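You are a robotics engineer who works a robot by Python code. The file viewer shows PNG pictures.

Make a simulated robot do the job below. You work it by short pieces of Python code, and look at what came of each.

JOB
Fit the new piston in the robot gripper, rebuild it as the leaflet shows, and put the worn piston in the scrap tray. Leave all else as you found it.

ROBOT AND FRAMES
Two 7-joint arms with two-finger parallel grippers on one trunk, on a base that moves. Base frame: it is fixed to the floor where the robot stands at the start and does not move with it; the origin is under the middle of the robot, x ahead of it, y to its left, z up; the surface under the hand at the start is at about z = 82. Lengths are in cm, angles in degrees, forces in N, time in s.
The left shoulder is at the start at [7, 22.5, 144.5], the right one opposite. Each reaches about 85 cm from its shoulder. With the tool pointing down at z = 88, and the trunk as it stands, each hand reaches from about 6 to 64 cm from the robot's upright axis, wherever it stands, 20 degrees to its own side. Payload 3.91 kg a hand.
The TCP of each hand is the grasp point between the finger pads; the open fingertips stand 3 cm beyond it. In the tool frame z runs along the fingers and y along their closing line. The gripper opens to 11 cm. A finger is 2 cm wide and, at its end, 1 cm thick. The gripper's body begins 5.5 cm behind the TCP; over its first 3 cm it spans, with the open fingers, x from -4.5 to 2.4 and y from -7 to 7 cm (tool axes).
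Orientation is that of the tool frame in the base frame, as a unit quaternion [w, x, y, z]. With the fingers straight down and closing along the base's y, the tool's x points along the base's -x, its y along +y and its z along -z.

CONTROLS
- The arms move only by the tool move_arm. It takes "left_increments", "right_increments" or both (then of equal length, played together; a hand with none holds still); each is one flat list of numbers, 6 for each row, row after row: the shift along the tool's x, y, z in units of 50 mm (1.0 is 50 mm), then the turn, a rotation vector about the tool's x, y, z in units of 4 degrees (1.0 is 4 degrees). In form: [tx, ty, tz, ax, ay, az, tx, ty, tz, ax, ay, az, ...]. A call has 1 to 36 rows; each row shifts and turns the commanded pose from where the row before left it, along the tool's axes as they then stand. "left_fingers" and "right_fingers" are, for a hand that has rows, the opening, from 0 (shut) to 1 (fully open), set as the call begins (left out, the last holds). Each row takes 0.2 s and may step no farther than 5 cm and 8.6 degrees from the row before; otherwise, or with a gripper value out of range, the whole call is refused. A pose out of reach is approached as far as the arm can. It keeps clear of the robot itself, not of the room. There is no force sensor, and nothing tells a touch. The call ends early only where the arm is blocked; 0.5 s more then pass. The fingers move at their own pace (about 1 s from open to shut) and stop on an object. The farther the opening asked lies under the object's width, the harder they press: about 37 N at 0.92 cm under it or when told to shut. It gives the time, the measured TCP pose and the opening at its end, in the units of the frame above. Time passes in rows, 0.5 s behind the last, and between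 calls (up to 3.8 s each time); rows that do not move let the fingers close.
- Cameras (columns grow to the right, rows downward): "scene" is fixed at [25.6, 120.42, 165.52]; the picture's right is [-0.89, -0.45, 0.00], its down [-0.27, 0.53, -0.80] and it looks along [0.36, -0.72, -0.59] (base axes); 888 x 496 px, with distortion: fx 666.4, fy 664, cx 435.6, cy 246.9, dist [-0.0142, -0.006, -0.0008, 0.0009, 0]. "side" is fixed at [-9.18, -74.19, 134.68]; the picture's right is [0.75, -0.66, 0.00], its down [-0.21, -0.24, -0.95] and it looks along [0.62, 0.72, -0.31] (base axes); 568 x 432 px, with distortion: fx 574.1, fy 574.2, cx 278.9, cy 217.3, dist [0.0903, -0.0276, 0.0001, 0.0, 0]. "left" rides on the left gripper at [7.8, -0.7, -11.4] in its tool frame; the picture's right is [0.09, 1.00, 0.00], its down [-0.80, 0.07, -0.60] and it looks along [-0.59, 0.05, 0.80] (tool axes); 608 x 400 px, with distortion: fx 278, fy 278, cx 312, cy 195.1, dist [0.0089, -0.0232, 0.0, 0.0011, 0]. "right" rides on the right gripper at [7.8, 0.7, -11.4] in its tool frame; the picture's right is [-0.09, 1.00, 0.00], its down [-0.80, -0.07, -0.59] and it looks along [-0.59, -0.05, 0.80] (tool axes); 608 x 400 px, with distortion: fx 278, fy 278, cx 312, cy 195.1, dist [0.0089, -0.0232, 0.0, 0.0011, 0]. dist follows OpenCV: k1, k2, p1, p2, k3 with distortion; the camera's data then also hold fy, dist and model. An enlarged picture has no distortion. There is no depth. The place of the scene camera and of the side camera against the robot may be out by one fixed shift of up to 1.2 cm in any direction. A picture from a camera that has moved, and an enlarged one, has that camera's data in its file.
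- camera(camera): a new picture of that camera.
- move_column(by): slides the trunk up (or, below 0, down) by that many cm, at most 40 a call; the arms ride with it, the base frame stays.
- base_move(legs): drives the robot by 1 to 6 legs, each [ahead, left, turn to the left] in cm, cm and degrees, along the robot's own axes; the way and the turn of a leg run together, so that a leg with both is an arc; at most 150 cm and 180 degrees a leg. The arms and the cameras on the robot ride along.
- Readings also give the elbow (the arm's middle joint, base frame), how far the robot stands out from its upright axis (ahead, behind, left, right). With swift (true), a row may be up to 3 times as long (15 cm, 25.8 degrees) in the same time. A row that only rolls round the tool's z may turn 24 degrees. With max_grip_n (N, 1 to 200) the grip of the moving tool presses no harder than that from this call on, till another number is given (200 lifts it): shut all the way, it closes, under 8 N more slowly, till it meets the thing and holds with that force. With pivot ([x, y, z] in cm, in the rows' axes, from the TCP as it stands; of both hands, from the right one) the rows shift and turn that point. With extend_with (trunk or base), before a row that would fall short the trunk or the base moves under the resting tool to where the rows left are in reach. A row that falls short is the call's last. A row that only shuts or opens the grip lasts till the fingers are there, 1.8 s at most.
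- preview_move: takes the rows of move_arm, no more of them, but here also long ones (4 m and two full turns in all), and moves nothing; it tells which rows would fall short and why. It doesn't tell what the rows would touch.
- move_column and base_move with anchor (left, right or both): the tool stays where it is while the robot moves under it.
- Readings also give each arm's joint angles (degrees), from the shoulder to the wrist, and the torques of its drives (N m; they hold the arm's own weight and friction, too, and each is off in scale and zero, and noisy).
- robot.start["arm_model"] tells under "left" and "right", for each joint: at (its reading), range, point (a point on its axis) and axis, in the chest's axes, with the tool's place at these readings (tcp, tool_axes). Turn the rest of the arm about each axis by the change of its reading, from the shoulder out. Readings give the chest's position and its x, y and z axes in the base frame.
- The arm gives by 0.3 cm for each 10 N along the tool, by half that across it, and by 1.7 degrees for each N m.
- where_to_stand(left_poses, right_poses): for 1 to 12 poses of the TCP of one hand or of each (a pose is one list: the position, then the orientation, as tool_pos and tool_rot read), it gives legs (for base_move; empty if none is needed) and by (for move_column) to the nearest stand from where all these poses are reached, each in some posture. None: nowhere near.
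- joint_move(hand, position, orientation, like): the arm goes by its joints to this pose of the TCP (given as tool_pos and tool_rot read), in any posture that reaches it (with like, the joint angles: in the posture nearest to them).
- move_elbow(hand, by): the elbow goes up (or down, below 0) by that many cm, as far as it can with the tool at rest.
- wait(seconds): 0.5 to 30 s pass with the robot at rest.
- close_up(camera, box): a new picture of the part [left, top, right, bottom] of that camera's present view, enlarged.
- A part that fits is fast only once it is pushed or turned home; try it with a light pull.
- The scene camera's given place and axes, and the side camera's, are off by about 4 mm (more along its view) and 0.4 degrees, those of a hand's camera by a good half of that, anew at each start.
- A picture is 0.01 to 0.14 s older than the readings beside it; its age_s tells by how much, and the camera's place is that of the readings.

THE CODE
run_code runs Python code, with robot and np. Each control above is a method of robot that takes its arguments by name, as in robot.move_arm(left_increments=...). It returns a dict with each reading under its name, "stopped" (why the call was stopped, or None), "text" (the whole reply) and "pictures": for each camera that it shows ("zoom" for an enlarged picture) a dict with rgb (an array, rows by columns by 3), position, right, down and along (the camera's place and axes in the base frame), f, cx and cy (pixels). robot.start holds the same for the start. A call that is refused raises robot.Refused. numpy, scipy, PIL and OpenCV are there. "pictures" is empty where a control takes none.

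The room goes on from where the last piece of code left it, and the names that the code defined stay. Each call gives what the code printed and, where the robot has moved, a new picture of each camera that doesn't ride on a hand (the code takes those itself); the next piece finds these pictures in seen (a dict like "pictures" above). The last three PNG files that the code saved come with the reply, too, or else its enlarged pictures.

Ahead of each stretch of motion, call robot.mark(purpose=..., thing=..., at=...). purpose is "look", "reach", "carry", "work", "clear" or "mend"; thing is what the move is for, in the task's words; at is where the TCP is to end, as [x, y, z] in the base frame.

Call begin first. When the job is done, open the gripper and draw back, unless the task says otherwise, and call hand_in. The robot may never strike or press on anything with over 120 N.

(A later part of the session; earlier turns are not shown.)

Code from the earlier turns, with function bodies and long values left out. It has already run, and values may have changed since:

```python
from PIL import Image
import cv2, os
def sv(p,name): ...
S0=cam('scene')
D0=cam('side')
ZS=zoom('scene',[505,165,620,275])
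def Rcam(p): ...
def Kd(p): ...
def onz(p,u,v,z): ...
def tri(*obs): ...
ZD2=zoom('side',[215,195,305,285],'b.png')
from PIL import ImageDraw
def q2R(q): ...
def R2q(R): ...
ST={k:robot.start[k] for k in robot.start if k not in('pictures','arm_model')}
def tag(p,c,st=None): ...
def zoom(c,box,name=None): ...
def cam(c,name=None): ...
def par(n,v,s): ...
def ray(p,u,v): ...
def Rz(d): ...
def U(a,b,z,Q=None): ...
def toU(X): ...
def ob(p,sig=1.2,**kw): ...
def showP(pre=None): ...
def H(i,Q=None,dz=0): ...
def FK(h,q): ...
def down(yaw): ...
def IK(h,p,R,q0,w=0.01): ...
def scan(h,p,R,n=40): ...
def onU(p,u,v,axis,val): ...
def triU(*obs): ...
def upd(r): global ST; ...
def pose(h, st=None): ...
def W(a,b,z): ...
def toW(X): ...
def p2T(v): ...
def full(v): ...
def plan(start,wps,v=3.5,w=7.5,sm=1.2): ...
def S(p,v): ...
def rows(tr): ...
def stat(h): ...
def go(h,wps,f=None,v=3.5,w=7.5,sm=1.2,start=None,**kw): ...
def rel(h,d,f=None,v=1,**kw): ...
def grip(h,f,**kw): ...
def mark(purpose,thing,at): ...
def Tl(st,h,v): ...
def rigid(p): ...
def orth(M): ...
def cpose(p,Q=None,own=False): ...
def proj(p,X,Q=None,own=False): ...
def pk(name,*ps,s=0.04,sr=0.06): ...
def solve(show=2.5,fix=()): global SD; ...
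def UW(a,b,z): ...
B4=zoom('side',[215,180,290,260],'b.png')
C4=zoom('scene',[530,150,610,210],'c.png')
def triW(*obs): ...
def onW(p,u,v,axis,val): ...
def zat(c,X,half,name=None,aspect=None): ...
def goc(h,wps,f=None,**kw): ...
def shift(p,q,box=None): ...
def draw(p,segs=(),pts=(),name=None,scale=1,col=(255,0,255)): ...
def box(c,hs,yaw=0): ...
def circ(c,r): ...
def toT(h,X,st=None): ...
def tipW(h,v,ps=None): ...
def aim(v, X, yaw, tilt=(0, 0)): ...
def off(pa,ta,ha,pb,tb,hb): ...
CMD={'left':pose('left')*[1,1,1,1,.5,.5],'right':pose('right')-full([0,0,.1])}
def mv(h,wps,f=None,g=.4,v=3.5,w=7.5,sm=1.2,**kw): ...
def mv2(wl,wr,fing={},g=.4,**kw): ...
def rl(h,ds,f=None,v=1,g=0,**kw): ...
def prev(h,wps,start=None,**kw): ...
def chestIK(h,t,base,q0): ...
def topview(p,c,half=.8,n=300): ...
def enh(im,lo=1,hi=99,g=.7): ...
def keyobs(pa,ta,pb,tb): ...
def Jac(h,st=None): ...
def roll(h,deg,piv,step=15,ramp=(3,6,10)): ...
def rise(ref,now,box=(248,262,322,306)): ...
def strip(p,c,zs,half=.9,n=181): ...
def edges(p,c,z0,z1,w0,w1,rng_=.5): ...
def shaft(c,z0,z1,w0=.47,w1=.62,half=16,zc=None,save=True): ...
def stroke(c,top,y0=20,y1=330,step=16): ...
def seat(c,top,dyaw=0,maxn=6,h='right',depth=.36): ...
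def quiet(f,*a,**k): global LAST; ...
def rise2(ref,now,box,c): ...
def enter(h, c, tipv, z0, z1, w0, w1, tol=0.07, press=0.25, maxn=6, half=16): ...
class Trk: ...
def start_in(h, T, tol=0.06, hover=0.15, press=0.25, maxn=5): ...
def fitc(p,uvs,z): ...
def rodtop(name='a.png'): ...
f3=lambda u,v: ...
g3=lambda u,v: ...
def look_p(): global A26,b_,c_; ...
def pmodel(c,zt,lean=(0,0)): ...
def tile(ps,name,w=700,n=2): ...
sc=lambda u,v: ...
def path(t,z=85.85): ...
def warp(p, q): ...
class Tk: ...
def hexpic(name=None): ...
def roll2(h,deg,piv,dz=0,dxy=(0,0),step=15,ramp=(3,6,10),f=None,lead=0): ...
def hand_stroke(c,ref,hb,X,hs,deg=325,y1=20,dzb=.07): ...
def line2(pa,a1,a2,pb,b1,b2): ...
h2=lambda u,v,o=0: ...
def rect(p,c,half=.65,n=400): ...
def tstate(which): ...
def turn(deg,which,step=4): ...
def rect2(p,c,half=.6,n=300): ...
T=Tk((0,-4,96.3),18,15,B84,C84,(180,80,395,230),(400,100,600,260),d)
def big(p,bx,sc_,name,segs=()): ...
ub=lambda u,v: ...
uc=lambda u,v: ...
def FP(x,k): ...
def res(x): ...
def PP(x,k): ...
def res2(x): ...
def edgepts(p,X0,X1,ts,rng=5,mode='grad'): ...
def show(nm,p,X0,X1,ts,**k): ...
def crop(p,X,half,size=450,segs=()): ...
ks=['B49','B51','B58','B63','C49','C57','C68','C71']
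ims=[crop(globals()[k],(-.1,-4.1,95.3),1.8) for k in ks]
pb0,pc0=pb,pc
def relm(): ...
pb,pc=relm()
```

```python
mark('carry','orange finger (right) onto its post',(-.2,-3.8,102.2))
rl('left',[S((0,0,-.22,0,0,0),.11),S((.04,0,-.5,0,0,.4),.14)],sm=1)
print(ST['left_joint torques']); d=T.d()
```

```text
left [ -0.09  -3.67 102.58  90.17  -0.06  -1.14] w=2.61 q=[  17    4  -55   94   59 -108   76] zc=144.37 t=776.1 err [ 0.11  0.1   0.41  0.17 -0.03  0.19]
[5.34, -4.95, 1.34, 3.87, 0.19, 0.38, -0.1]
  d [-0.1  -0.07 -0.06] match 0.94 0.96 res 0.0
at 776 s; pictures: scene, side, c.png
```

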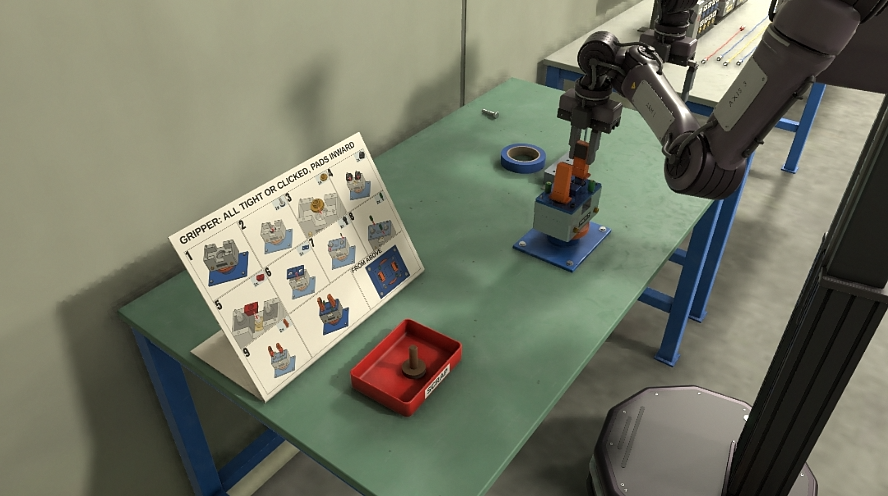

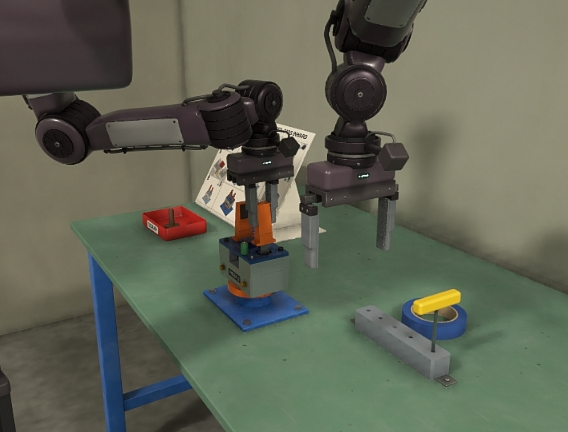

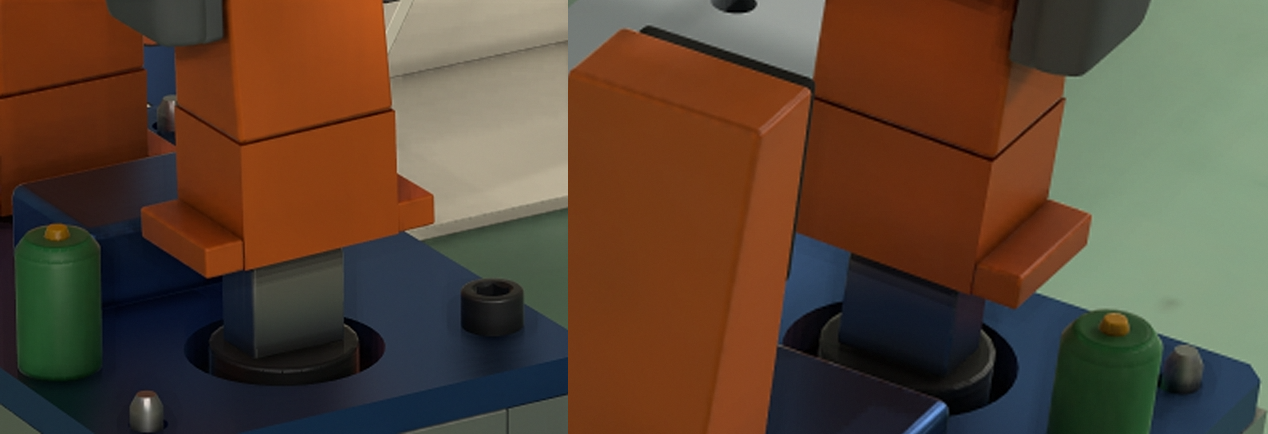

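```python
ks=['B4','B5','B6','B10','B11','C4','C5','C6','C11','C16']
ims=[crop(globals()[k],(-.1,-4.1,95.3),2.6,380) for k in ks]
Image.fromarray(np.vstack([np.hstack(ims[:5]),np.hstack(ims[5:])])).save('a.png')
```

```text
at 776 s; pictures: a.png
```

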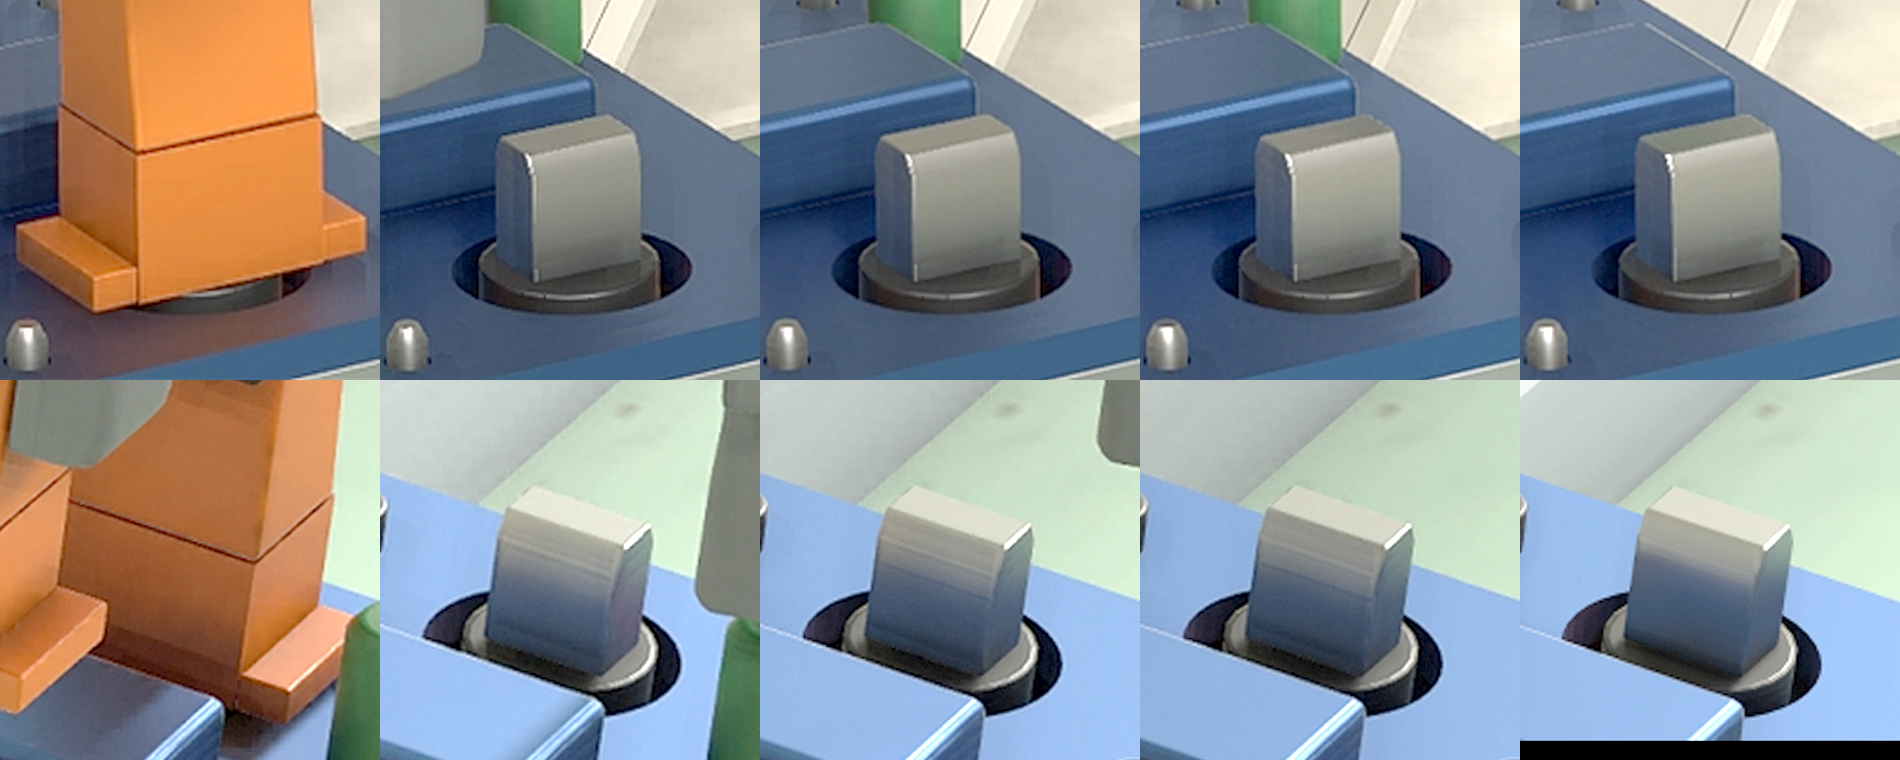

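```python
def relm():
    pb=zat('side',(0,-4,95.8),16); pc=zat('scene',(0,-4,95.8),13)
    fb=shift(pb0,pb,(105,165,250,256)); qb=shift(pb0,pb,(190,300,372,372))
    fc=shift(pc0,pc,(500,195,645,315)); qc=shift(pc0,pc,(350,335,535,385))
    X=np.array([-.15,-4.1,95.5]); J=np.vstack([np.stack([(proj(p,W(*(X+e*.1)))-proj(p,W(*X)))/.1 for e in np.eye(3)],1) for p in(pb,pc)])
    df=np.linalg.lstsq(J,np.r_[fb[0],fc[0]],rcond=None)[0]; dp=np.linalg.lstsq(J,np.r_[qb[0],qc[0]],rcond=None)[0]
    print('match',fb[1],qb[1],fc[1],qc[1],'foot',df.round(3),'post',dp.round(3),'foot-post',(df-dp+[-.052,.006,0]).round(3))
    Image.fromarray(np.hstack([pb['rgb'],pc['rgb'][:434,200:800]])).save('c.png')
    return pb,pc
pb,pc=relm()
mark('mend','orange finger (right) onto its post',(-.2,-3.78,102.4))
rl('left',[S((0,-.02,.18,0,0,.8),.1),S((0,-.04,.18,0,0,3.0),.01)],sm=1,w=.55)
print(ST['left_joint torques']); pb,pc=relm()
```

```text
match 0.98 0.98 0.98 0.97 foot [ 0.22  0.02 -0.  ] post [ 0.04 -0.   -0.  ] foot-post [ 0.12  0.03 -0.  ]
left [ -0.    -3.78 102.23  90.17  -0.03   1.22] w=2.61 q=[  18    3  -54   92   58 -110   76] zc=144.24 t=777.5 err [ 0.2   0.03 -0.12  0.17  0.   -0.45]
[8.93, -6.43, 1.79, 8.06, 0.31, -0.56, -0.1]
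match 0.98 1.0 0.8 0.99 foot [-0.1  -0.33 -0.23] post [-0. -0. -0.] foot-post [-0.15 -0.32 -0.23]
at 778 s; pictures: scene, side, c.png
```

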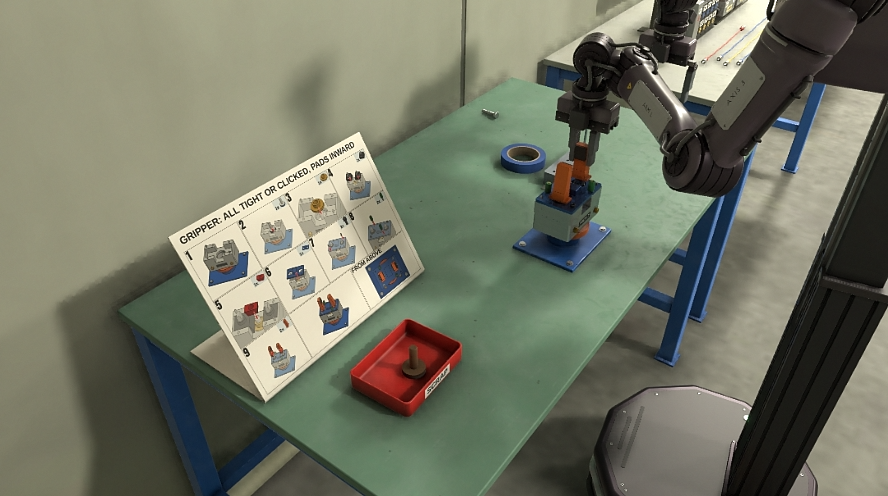

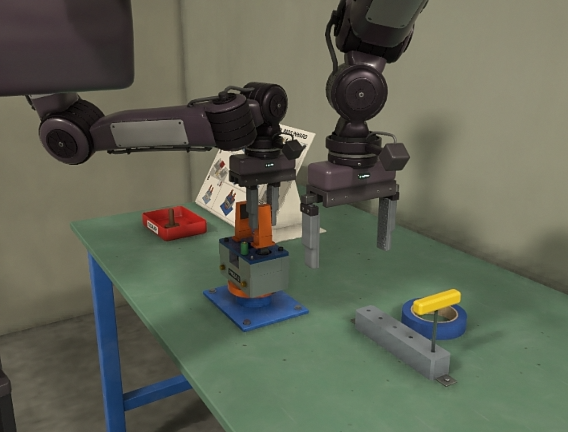

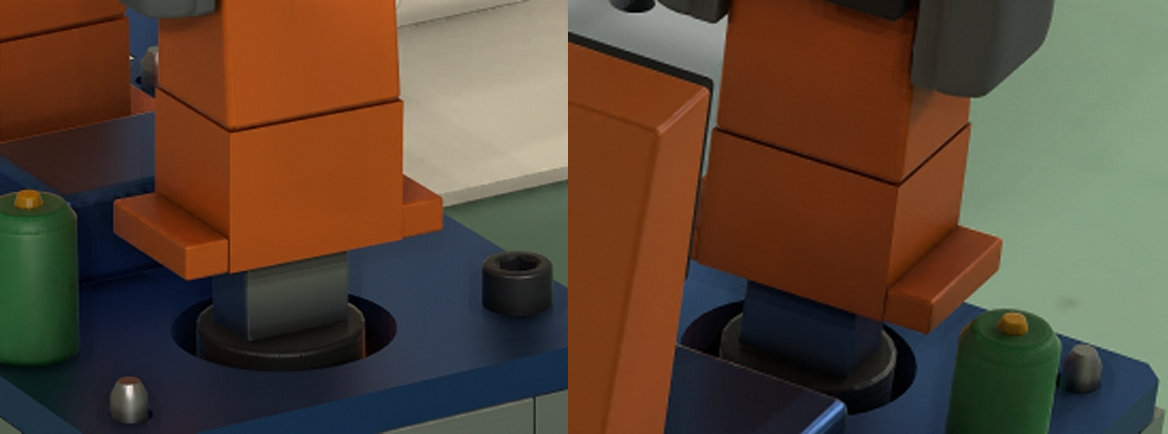

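```python
mark('carry','orange finger (right) down its post',(-.14,-3.78,101.05))
z0=CMD['left'][2]
mv('left',[S((-.12,-3.79,z0-.25,90,0,.2),.15),S((-.13,-3.78,z0-1.25,90,0,0),.35)],g=0,sm=1,w=1)
print(ST['left_joint torques']); pb=zat('side',(0,-4,95.8),16); pc=zat('scene',(0,-4,95.8),13)
def hgt():
    pb=zat('side',(0,-4,95.8),16); r0=warp(B4,pb); r1=warp(ZD2,pb)
    print('vs start B4',shift(r0,pb,(105,290,250,380)),'ZD2',shift(r1,pb,(105,290,250,380)),'fixed',shift(r1,pb,(95,372,170,430)))
    Image.fromarray(np.hstack([r1['rgb'],pb['rgb']])).save('c.png'); return pb
pb=hgt()
```

```text
left [  0.01  -3.81 101.1   90.08  -0.16  -0.01] w=2.61 q=[  16    2  -53   91   59 -106   74] zc=144.53 t=779.0 err [ 0.14 -0.03 -0.    0.08 -0.16 -0.01]
[9.13, -6.52, 2.37, 7.68, 0.19, -0.06, -0.14]
vs start B4 (array([ 2.22, -5.6 ]), 0.94) ZD2 (array([ 2.8 , -5.99]), 0.96) fixed (array([0.42, 0.41]), 0.95)
at 779 s; pictures: scene, side, c.png
```

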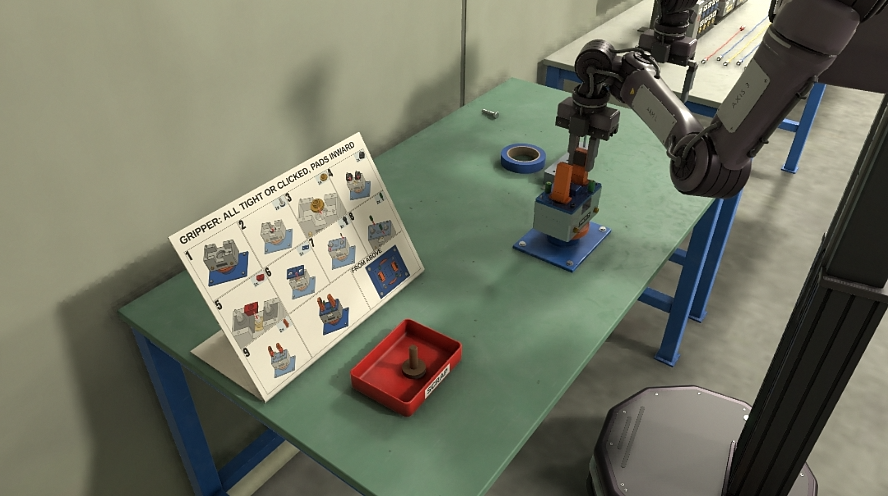

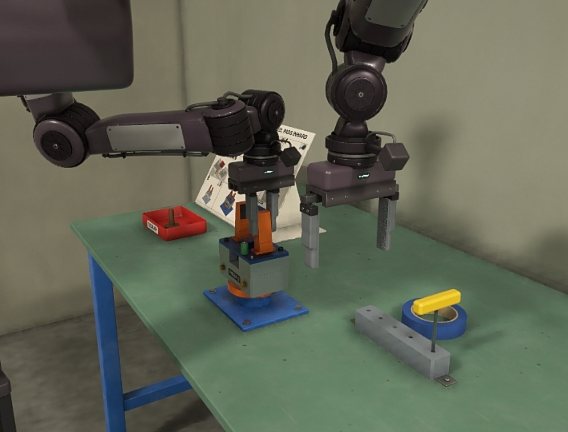

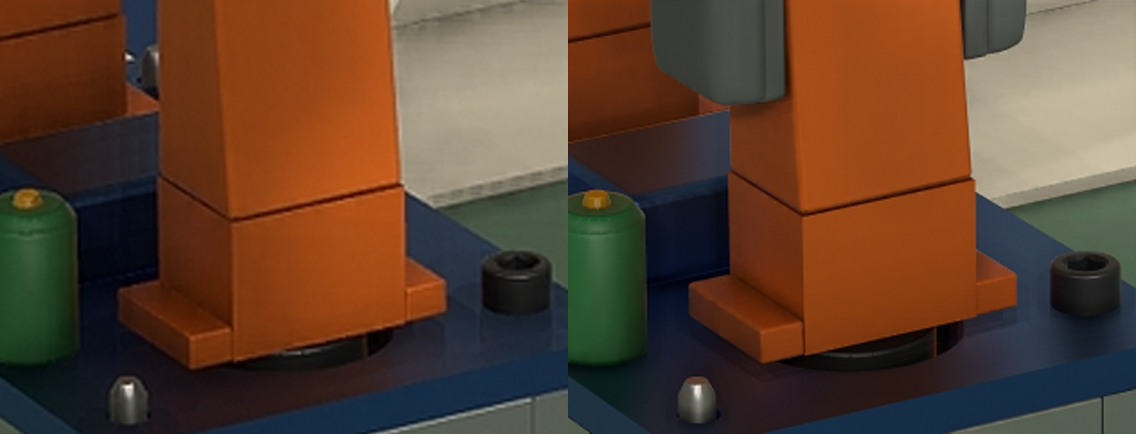

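```python
zN=CMD['left'][2]
mark('work','orange finger (right): press home',(-.1,-3.78,zN-.65))
rl('left',[S((0,0,-.65,0,0,0),.22)],sm=1)
print(ST['left_joint torques']); pb=hgt()
```

```text
left [ -0.11  -3.81 100.97  90.01   0.09  -0.07] w=2.61 q=[  16    2  -53   90   58 -106   74] zc=144.47 t=779.9 err [ 0.02 -0.03  0.52  0.01  0.09 -0.07]
[6.6, -4.06, 2.05, 5.03, 0.27, 0.23, -0.17]
vs start B4 (array([1.81, 1.67]), 0.95) ZD2 (array([2.3 , 1.31]), 0.97) fixed (array([0.43, 0.41]), 0.95)
at 780 s; pictures: scene, side, c.png
```

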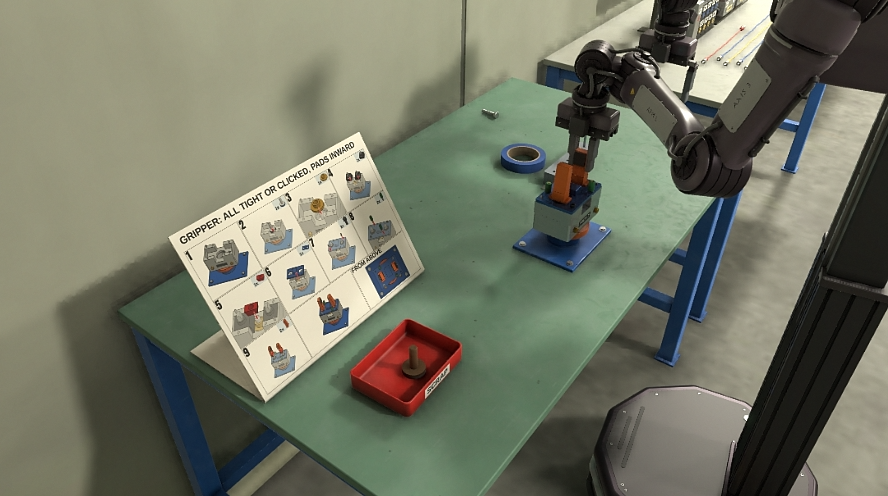

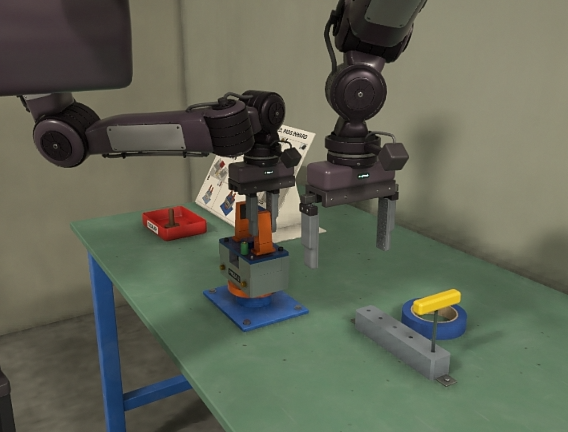

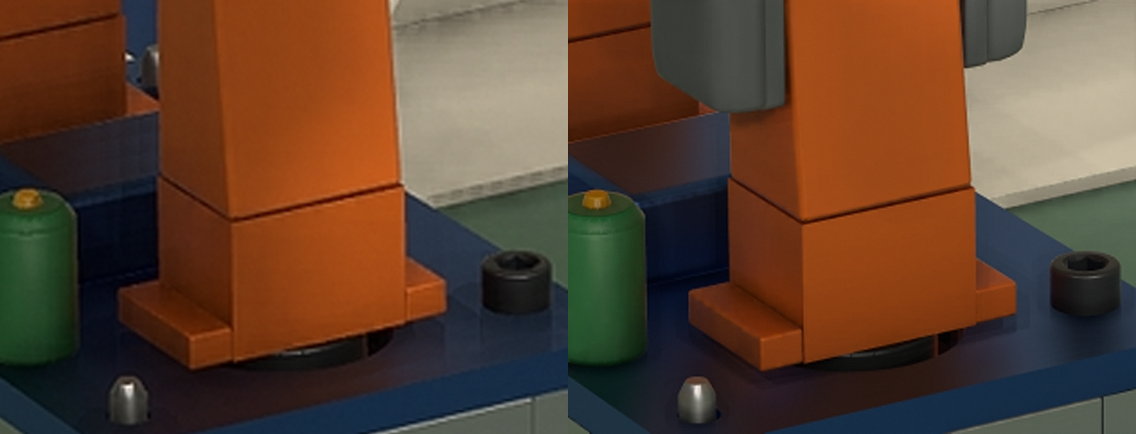

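```python
mark('work','orange finger (right): light pull',(-.1,-3.78,101.25))
mv('left',[S((-.13,-3.78,101.25,90,0,0),.25)],g=0,sm=1)
print(ST['left_joint torques']); pb=hgt()
```

```text
left [  0.06  -3.66 101.    90.17   0.09  -0.07] w=2.61 q=[  16    2  -53   91   58 -106   74] zc=144.4 t=781.2 err [ 0.19  0.12 -0.25  0.17  0.09 -0.07]
[12.29, -8.36, 2.48, 9.78, 0.14, -0.25, -0.08]
vs start B4 (array([-3.49, -6.16]), 0.94) ZD2 (array([-3.  , -6.58]), 0.95) fixed (array([0.42, 0.42]), 0.95)
at 781 s; pictures: scene, side, c.png
```

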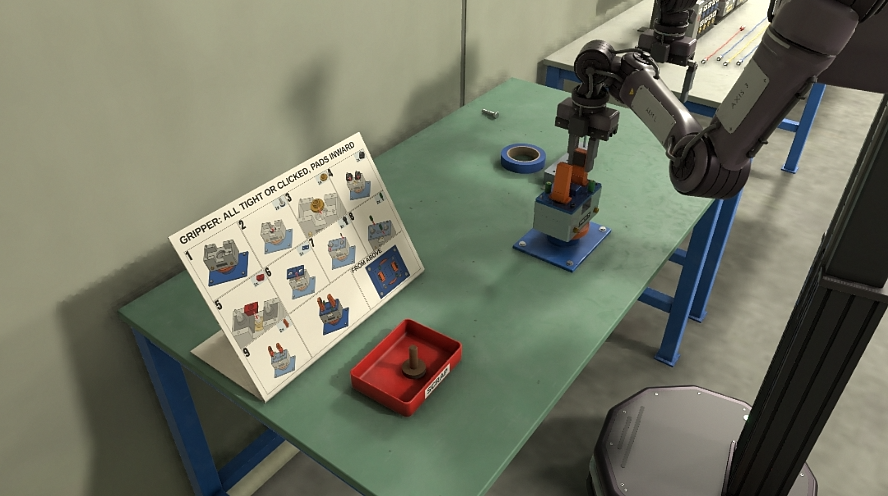

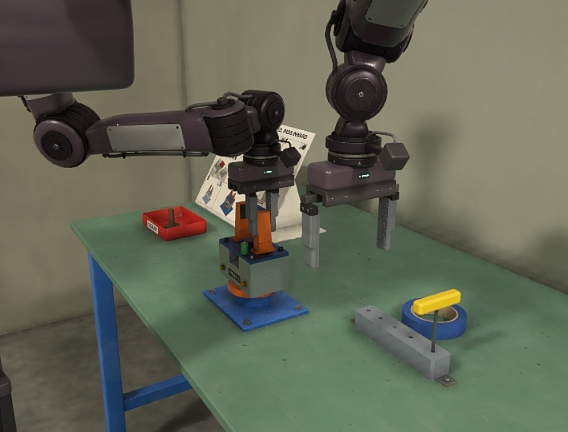

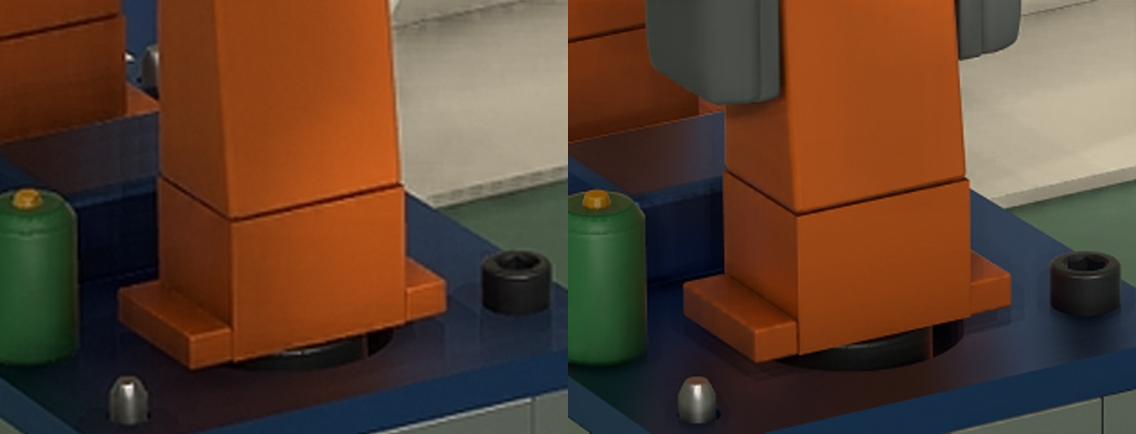

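```python
pz=zat('side',(0,-4.5,94.3),9); r1=warp(B4,pz); r2=warp(pb0,pz)
ims=[enh(p['rgb'],.2,99,.45) for p in(r1,pz,r2)]
Image.fromarray(np.hstack(ims)).save('a.png')
pc=zat('scene',(0,-4,95.0),13); rc=warp(C4,pc)
Image.fromarray(np.hstack([enh(rc['rgb']),enh(pc['rgb'])])).save('b.png')
```

```text
at 781 s; pictures: a.png, b.png
```

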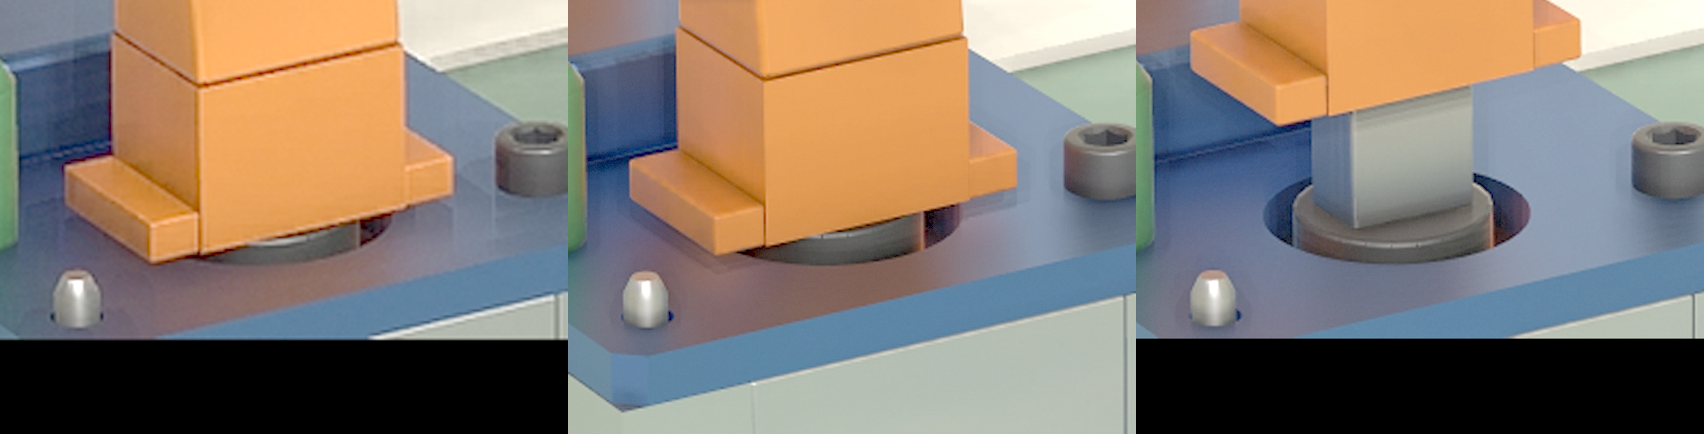

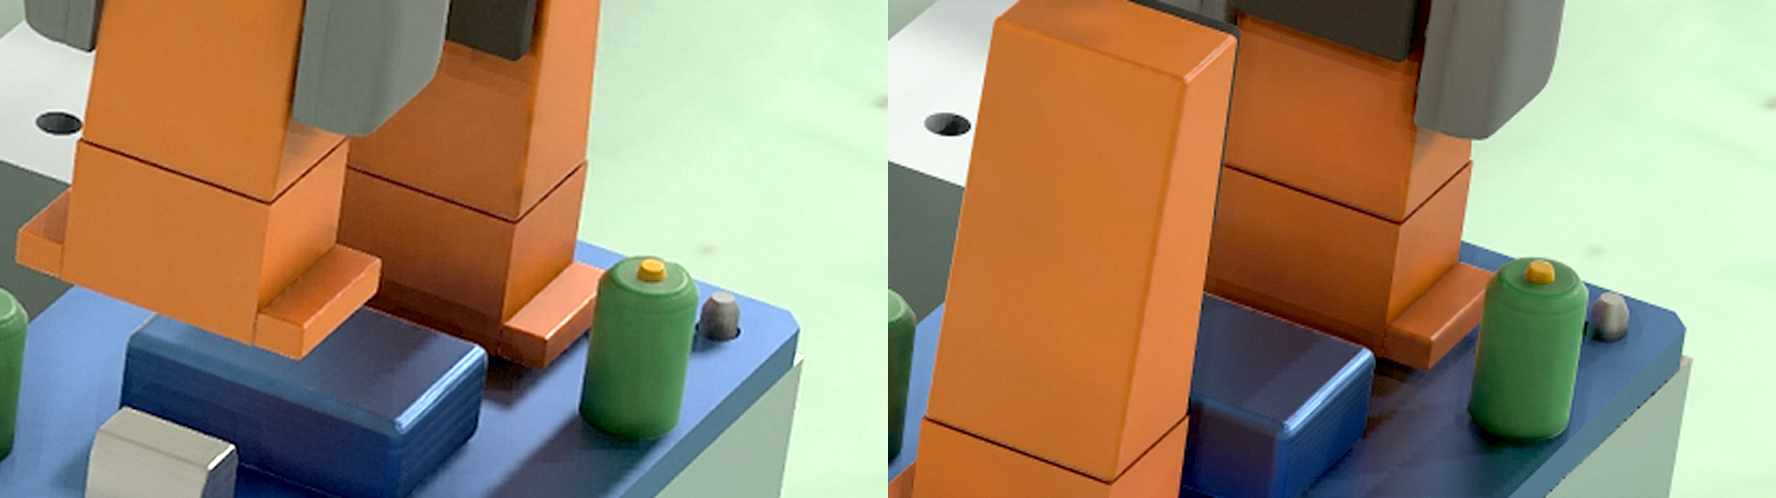

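```python
wps=[(-.1,-3.78,103.5,90,0,0),(-.3,-3.7,106.2,90,0,0),(-8,1,106.8,96,0,0),(-27,30,104,112,0,0)]
mark('clear','orange finger (right)',(-27,30,104))
mv('left',[S((-.1,-3.78,100.88,90,0,0),.3)],g=0,sm=1)
print(ST['left_joint torques'])
grip('left',4.6)
pb=hgt()
prev('left',wps)
```

```text
left [ -0.03  -3.69 100.95  90.01   0.01  -0.16] w=2.61 q=[  16    2  -53   91   58 -106   74] zc=144.38 t=781.9 err [ 0.07  0.09  0.07  0.01  0.01 -0.16]
[10.04, -8.2, 2.08, 8.08, 0.18, -0.23, -0.11]
left [ -0.    -3.72 100.94  90.01   0.07   0.09] w=4.62 q=[  16    2  -53   91   58 -106   74] zc=144.37 t=782.8
vs start B4 (array([1.39, 0.07]), 0.95) ZD2 (array([ 1.89, -0.15]), 0.97) fixed (array([0.43, 0.41]), 0.95)
at 783 s; pictures: scene, side, c.png
```

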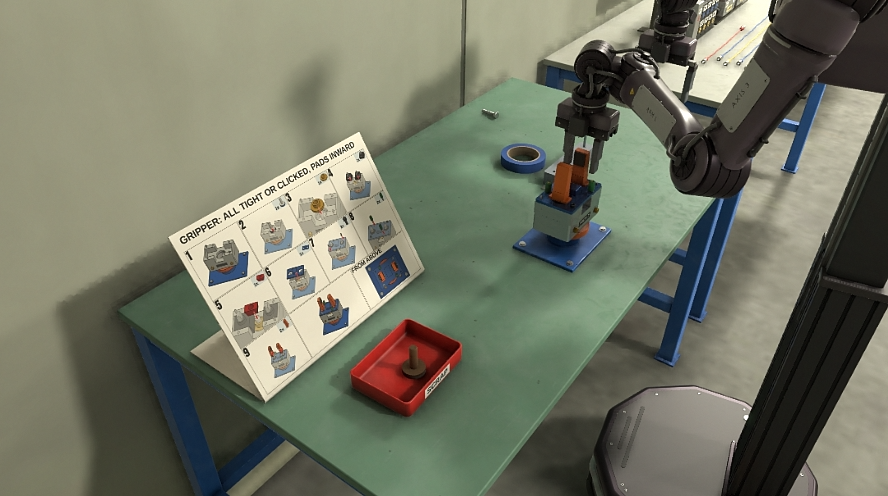

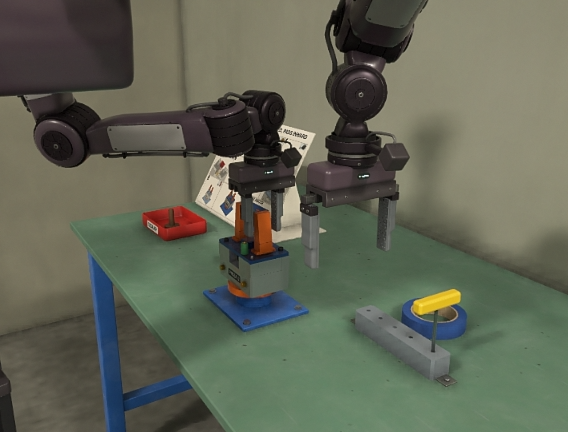

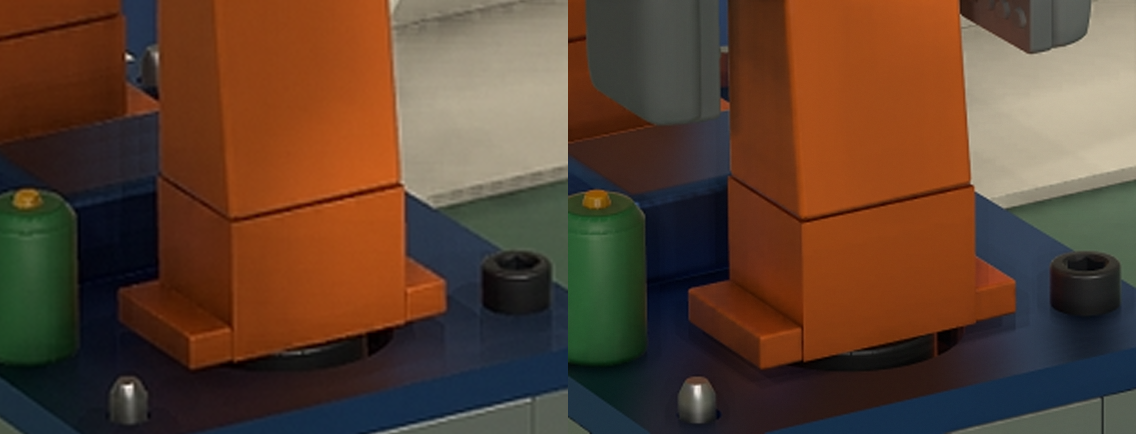

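```python
r=prev('left',wps); print(r if not isinstance(r,dict) else r['text'])
```

```text
every row is in reach
at 783 s; pictures: scene, side
```

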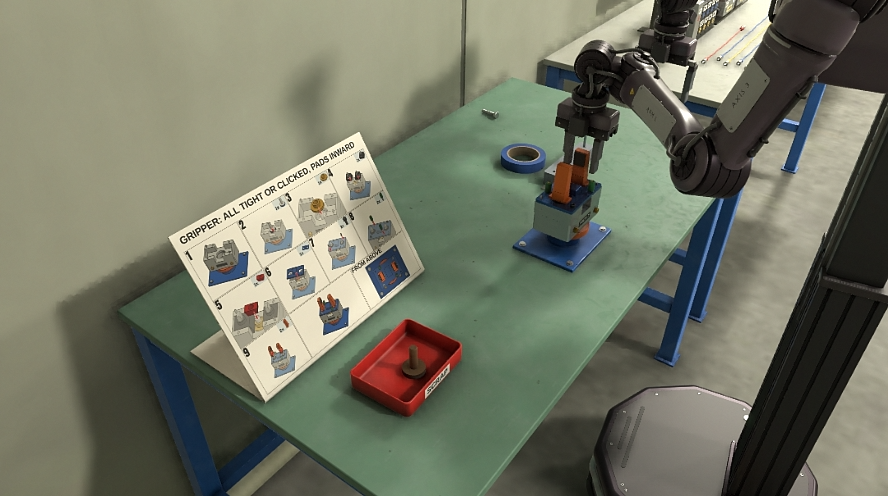

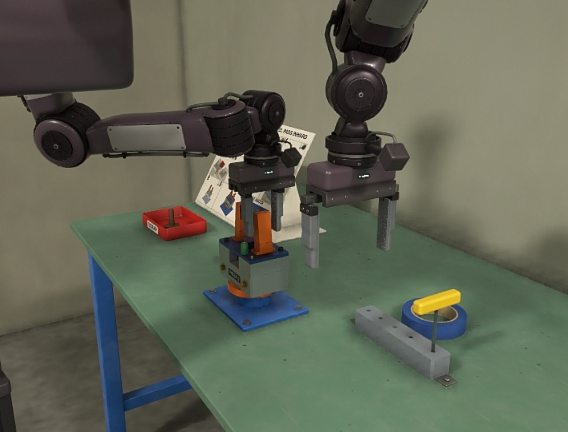

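```python
mark('clear','robot gripper (rebuilt unit)',(-27,30,104))
mv('left',[S((-.1,-3.78,106.0,90,0,0),1.7),S((-2,-3,106.8,91,0,0),2.0),S((-9,2,106.8,96,0,0),3.2),(-27,30,104,112,0,0)],f=11)
print(stat('right'))
zs=zat('scene',(0,0,93),55); zd=zat('side',(0,0,93),62)
Image.fromarray(np.vstack([np.hstack([warp(ZS,zs)['rgb'],zs['rgb']])])).save('a.png')
Image.fromarray(np.hstack([warp(ZD2,zd)['rgb'],zd['rgb']])).save('b.png')
```

```text
left [-26.64  30.08 104.02 112.08  -0.16  -0.04] w=10.96 q=[ -38    5   17  132   65 -106   27] zc=144.42 t=787.1 err [ 0.36  0.08  0.02  0.08 -0.16 -0.04]
right [ -3.01 -32.89 107.15  89.76   0.01  -0.16] w=11.01 q=[  97   72 -123  126  -67  -13   62] zc=144.42 t=787.1
at 787 s; pictures: scene, side, a.png, b.png
```

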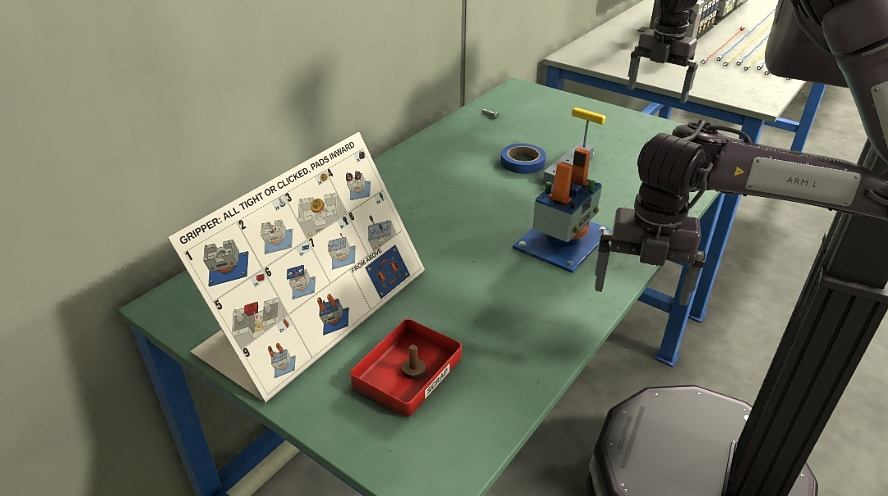

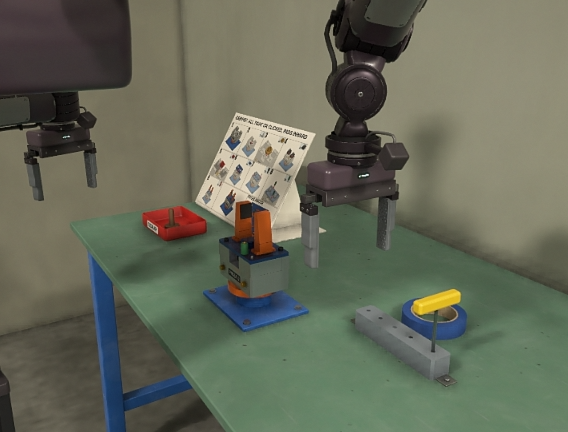

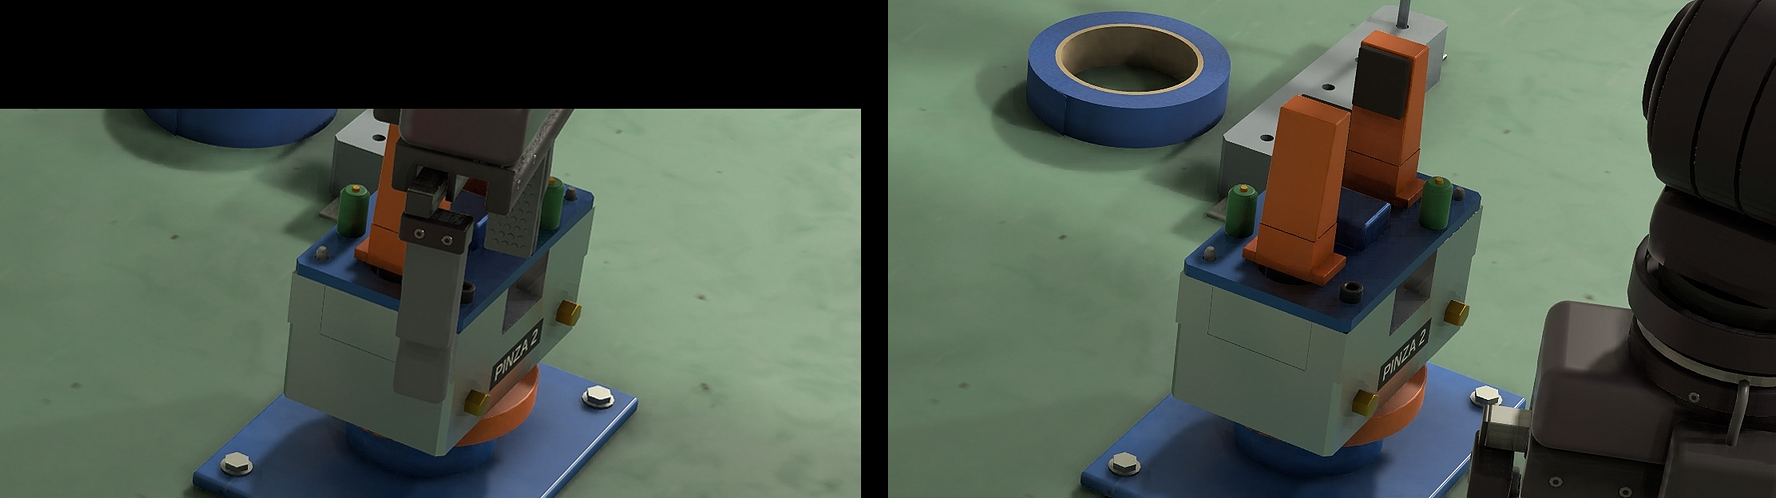

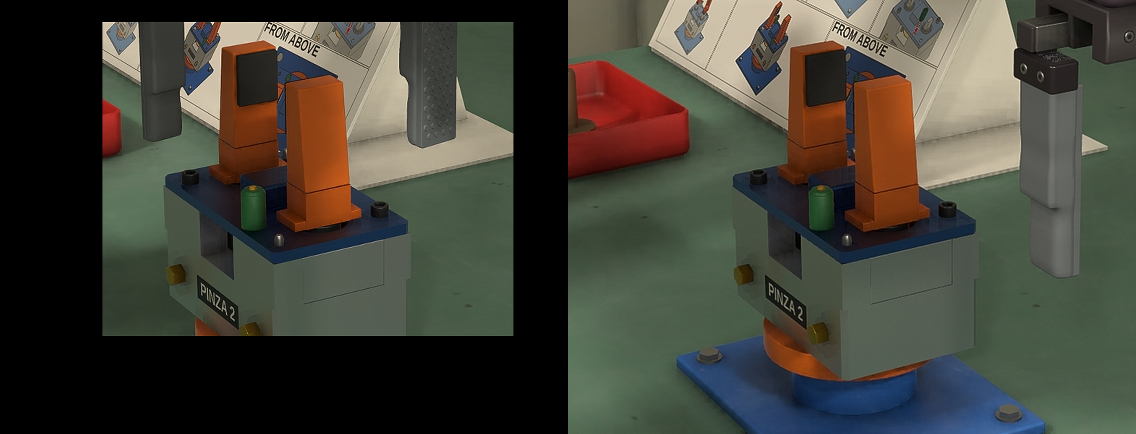

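```python
s1=cam('scene'); d1=cam('side')
Image.fromarray(np.hstack([S0['rgb'],s1['rgb']])).save('a.png')
Image.fromarray(np.hstack([D0['rgb'],d1['rgb']])).save('b.png')
lf=zoom('scene',[170,130,430,400]); tr=zoom('scene',[335,310,475,420])
tile([lf,tr],'c.png',900)
r1=warp(ZD2,zd)
for nm,bx in dict(leftfinger=(218,40,280,110),rightfinger=(285,75,350,200),sensor=(238,180,268,232),screwR=(368,198,392,220),screwL=(180,166,202,186),housing=(190,270,265,330)).items():
    print(nm,shift(r1,zd,bx))
```

```text
leftfinger (array([ 0.57, -0.11]), 0.95)
rightfinger (array([ 0.07, -0.18]), 0.89)
sensor (array([-0.02, -0.05]), 0.98)
screwR (array([ 0.05, -0.2 ]), 0.97)
screwL (array([-0.11, -0.13]), 0.98)
housing (array([-0.02, -0.04]), 0.96)
at 787 s; pictures: a.png, b.png, c.png
```

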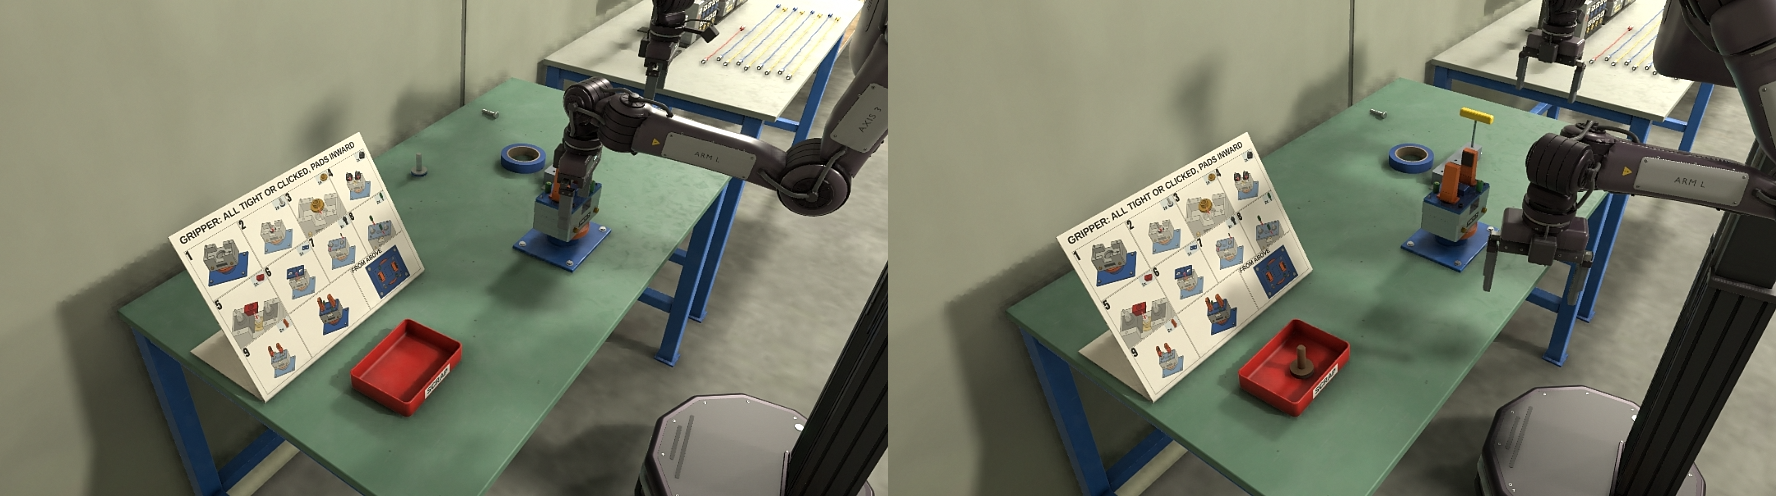

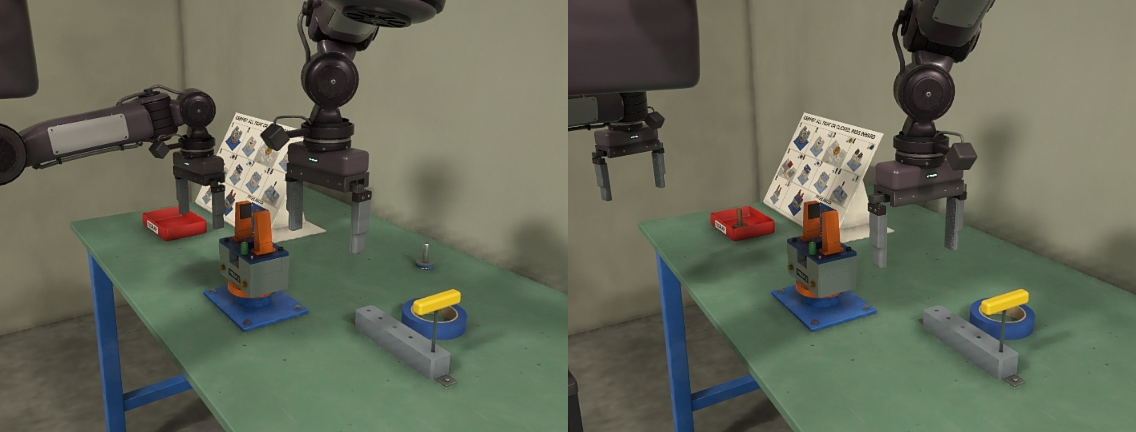

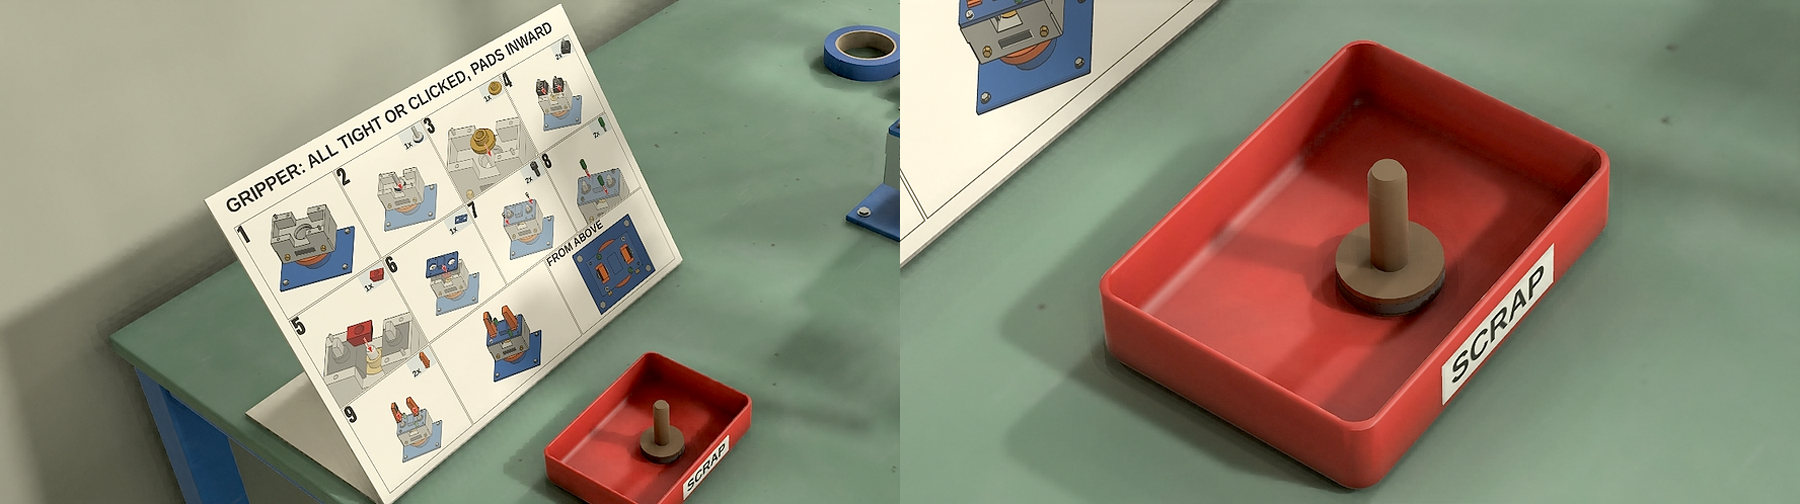

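Request:
hand_in()

```text
Handed in.
```

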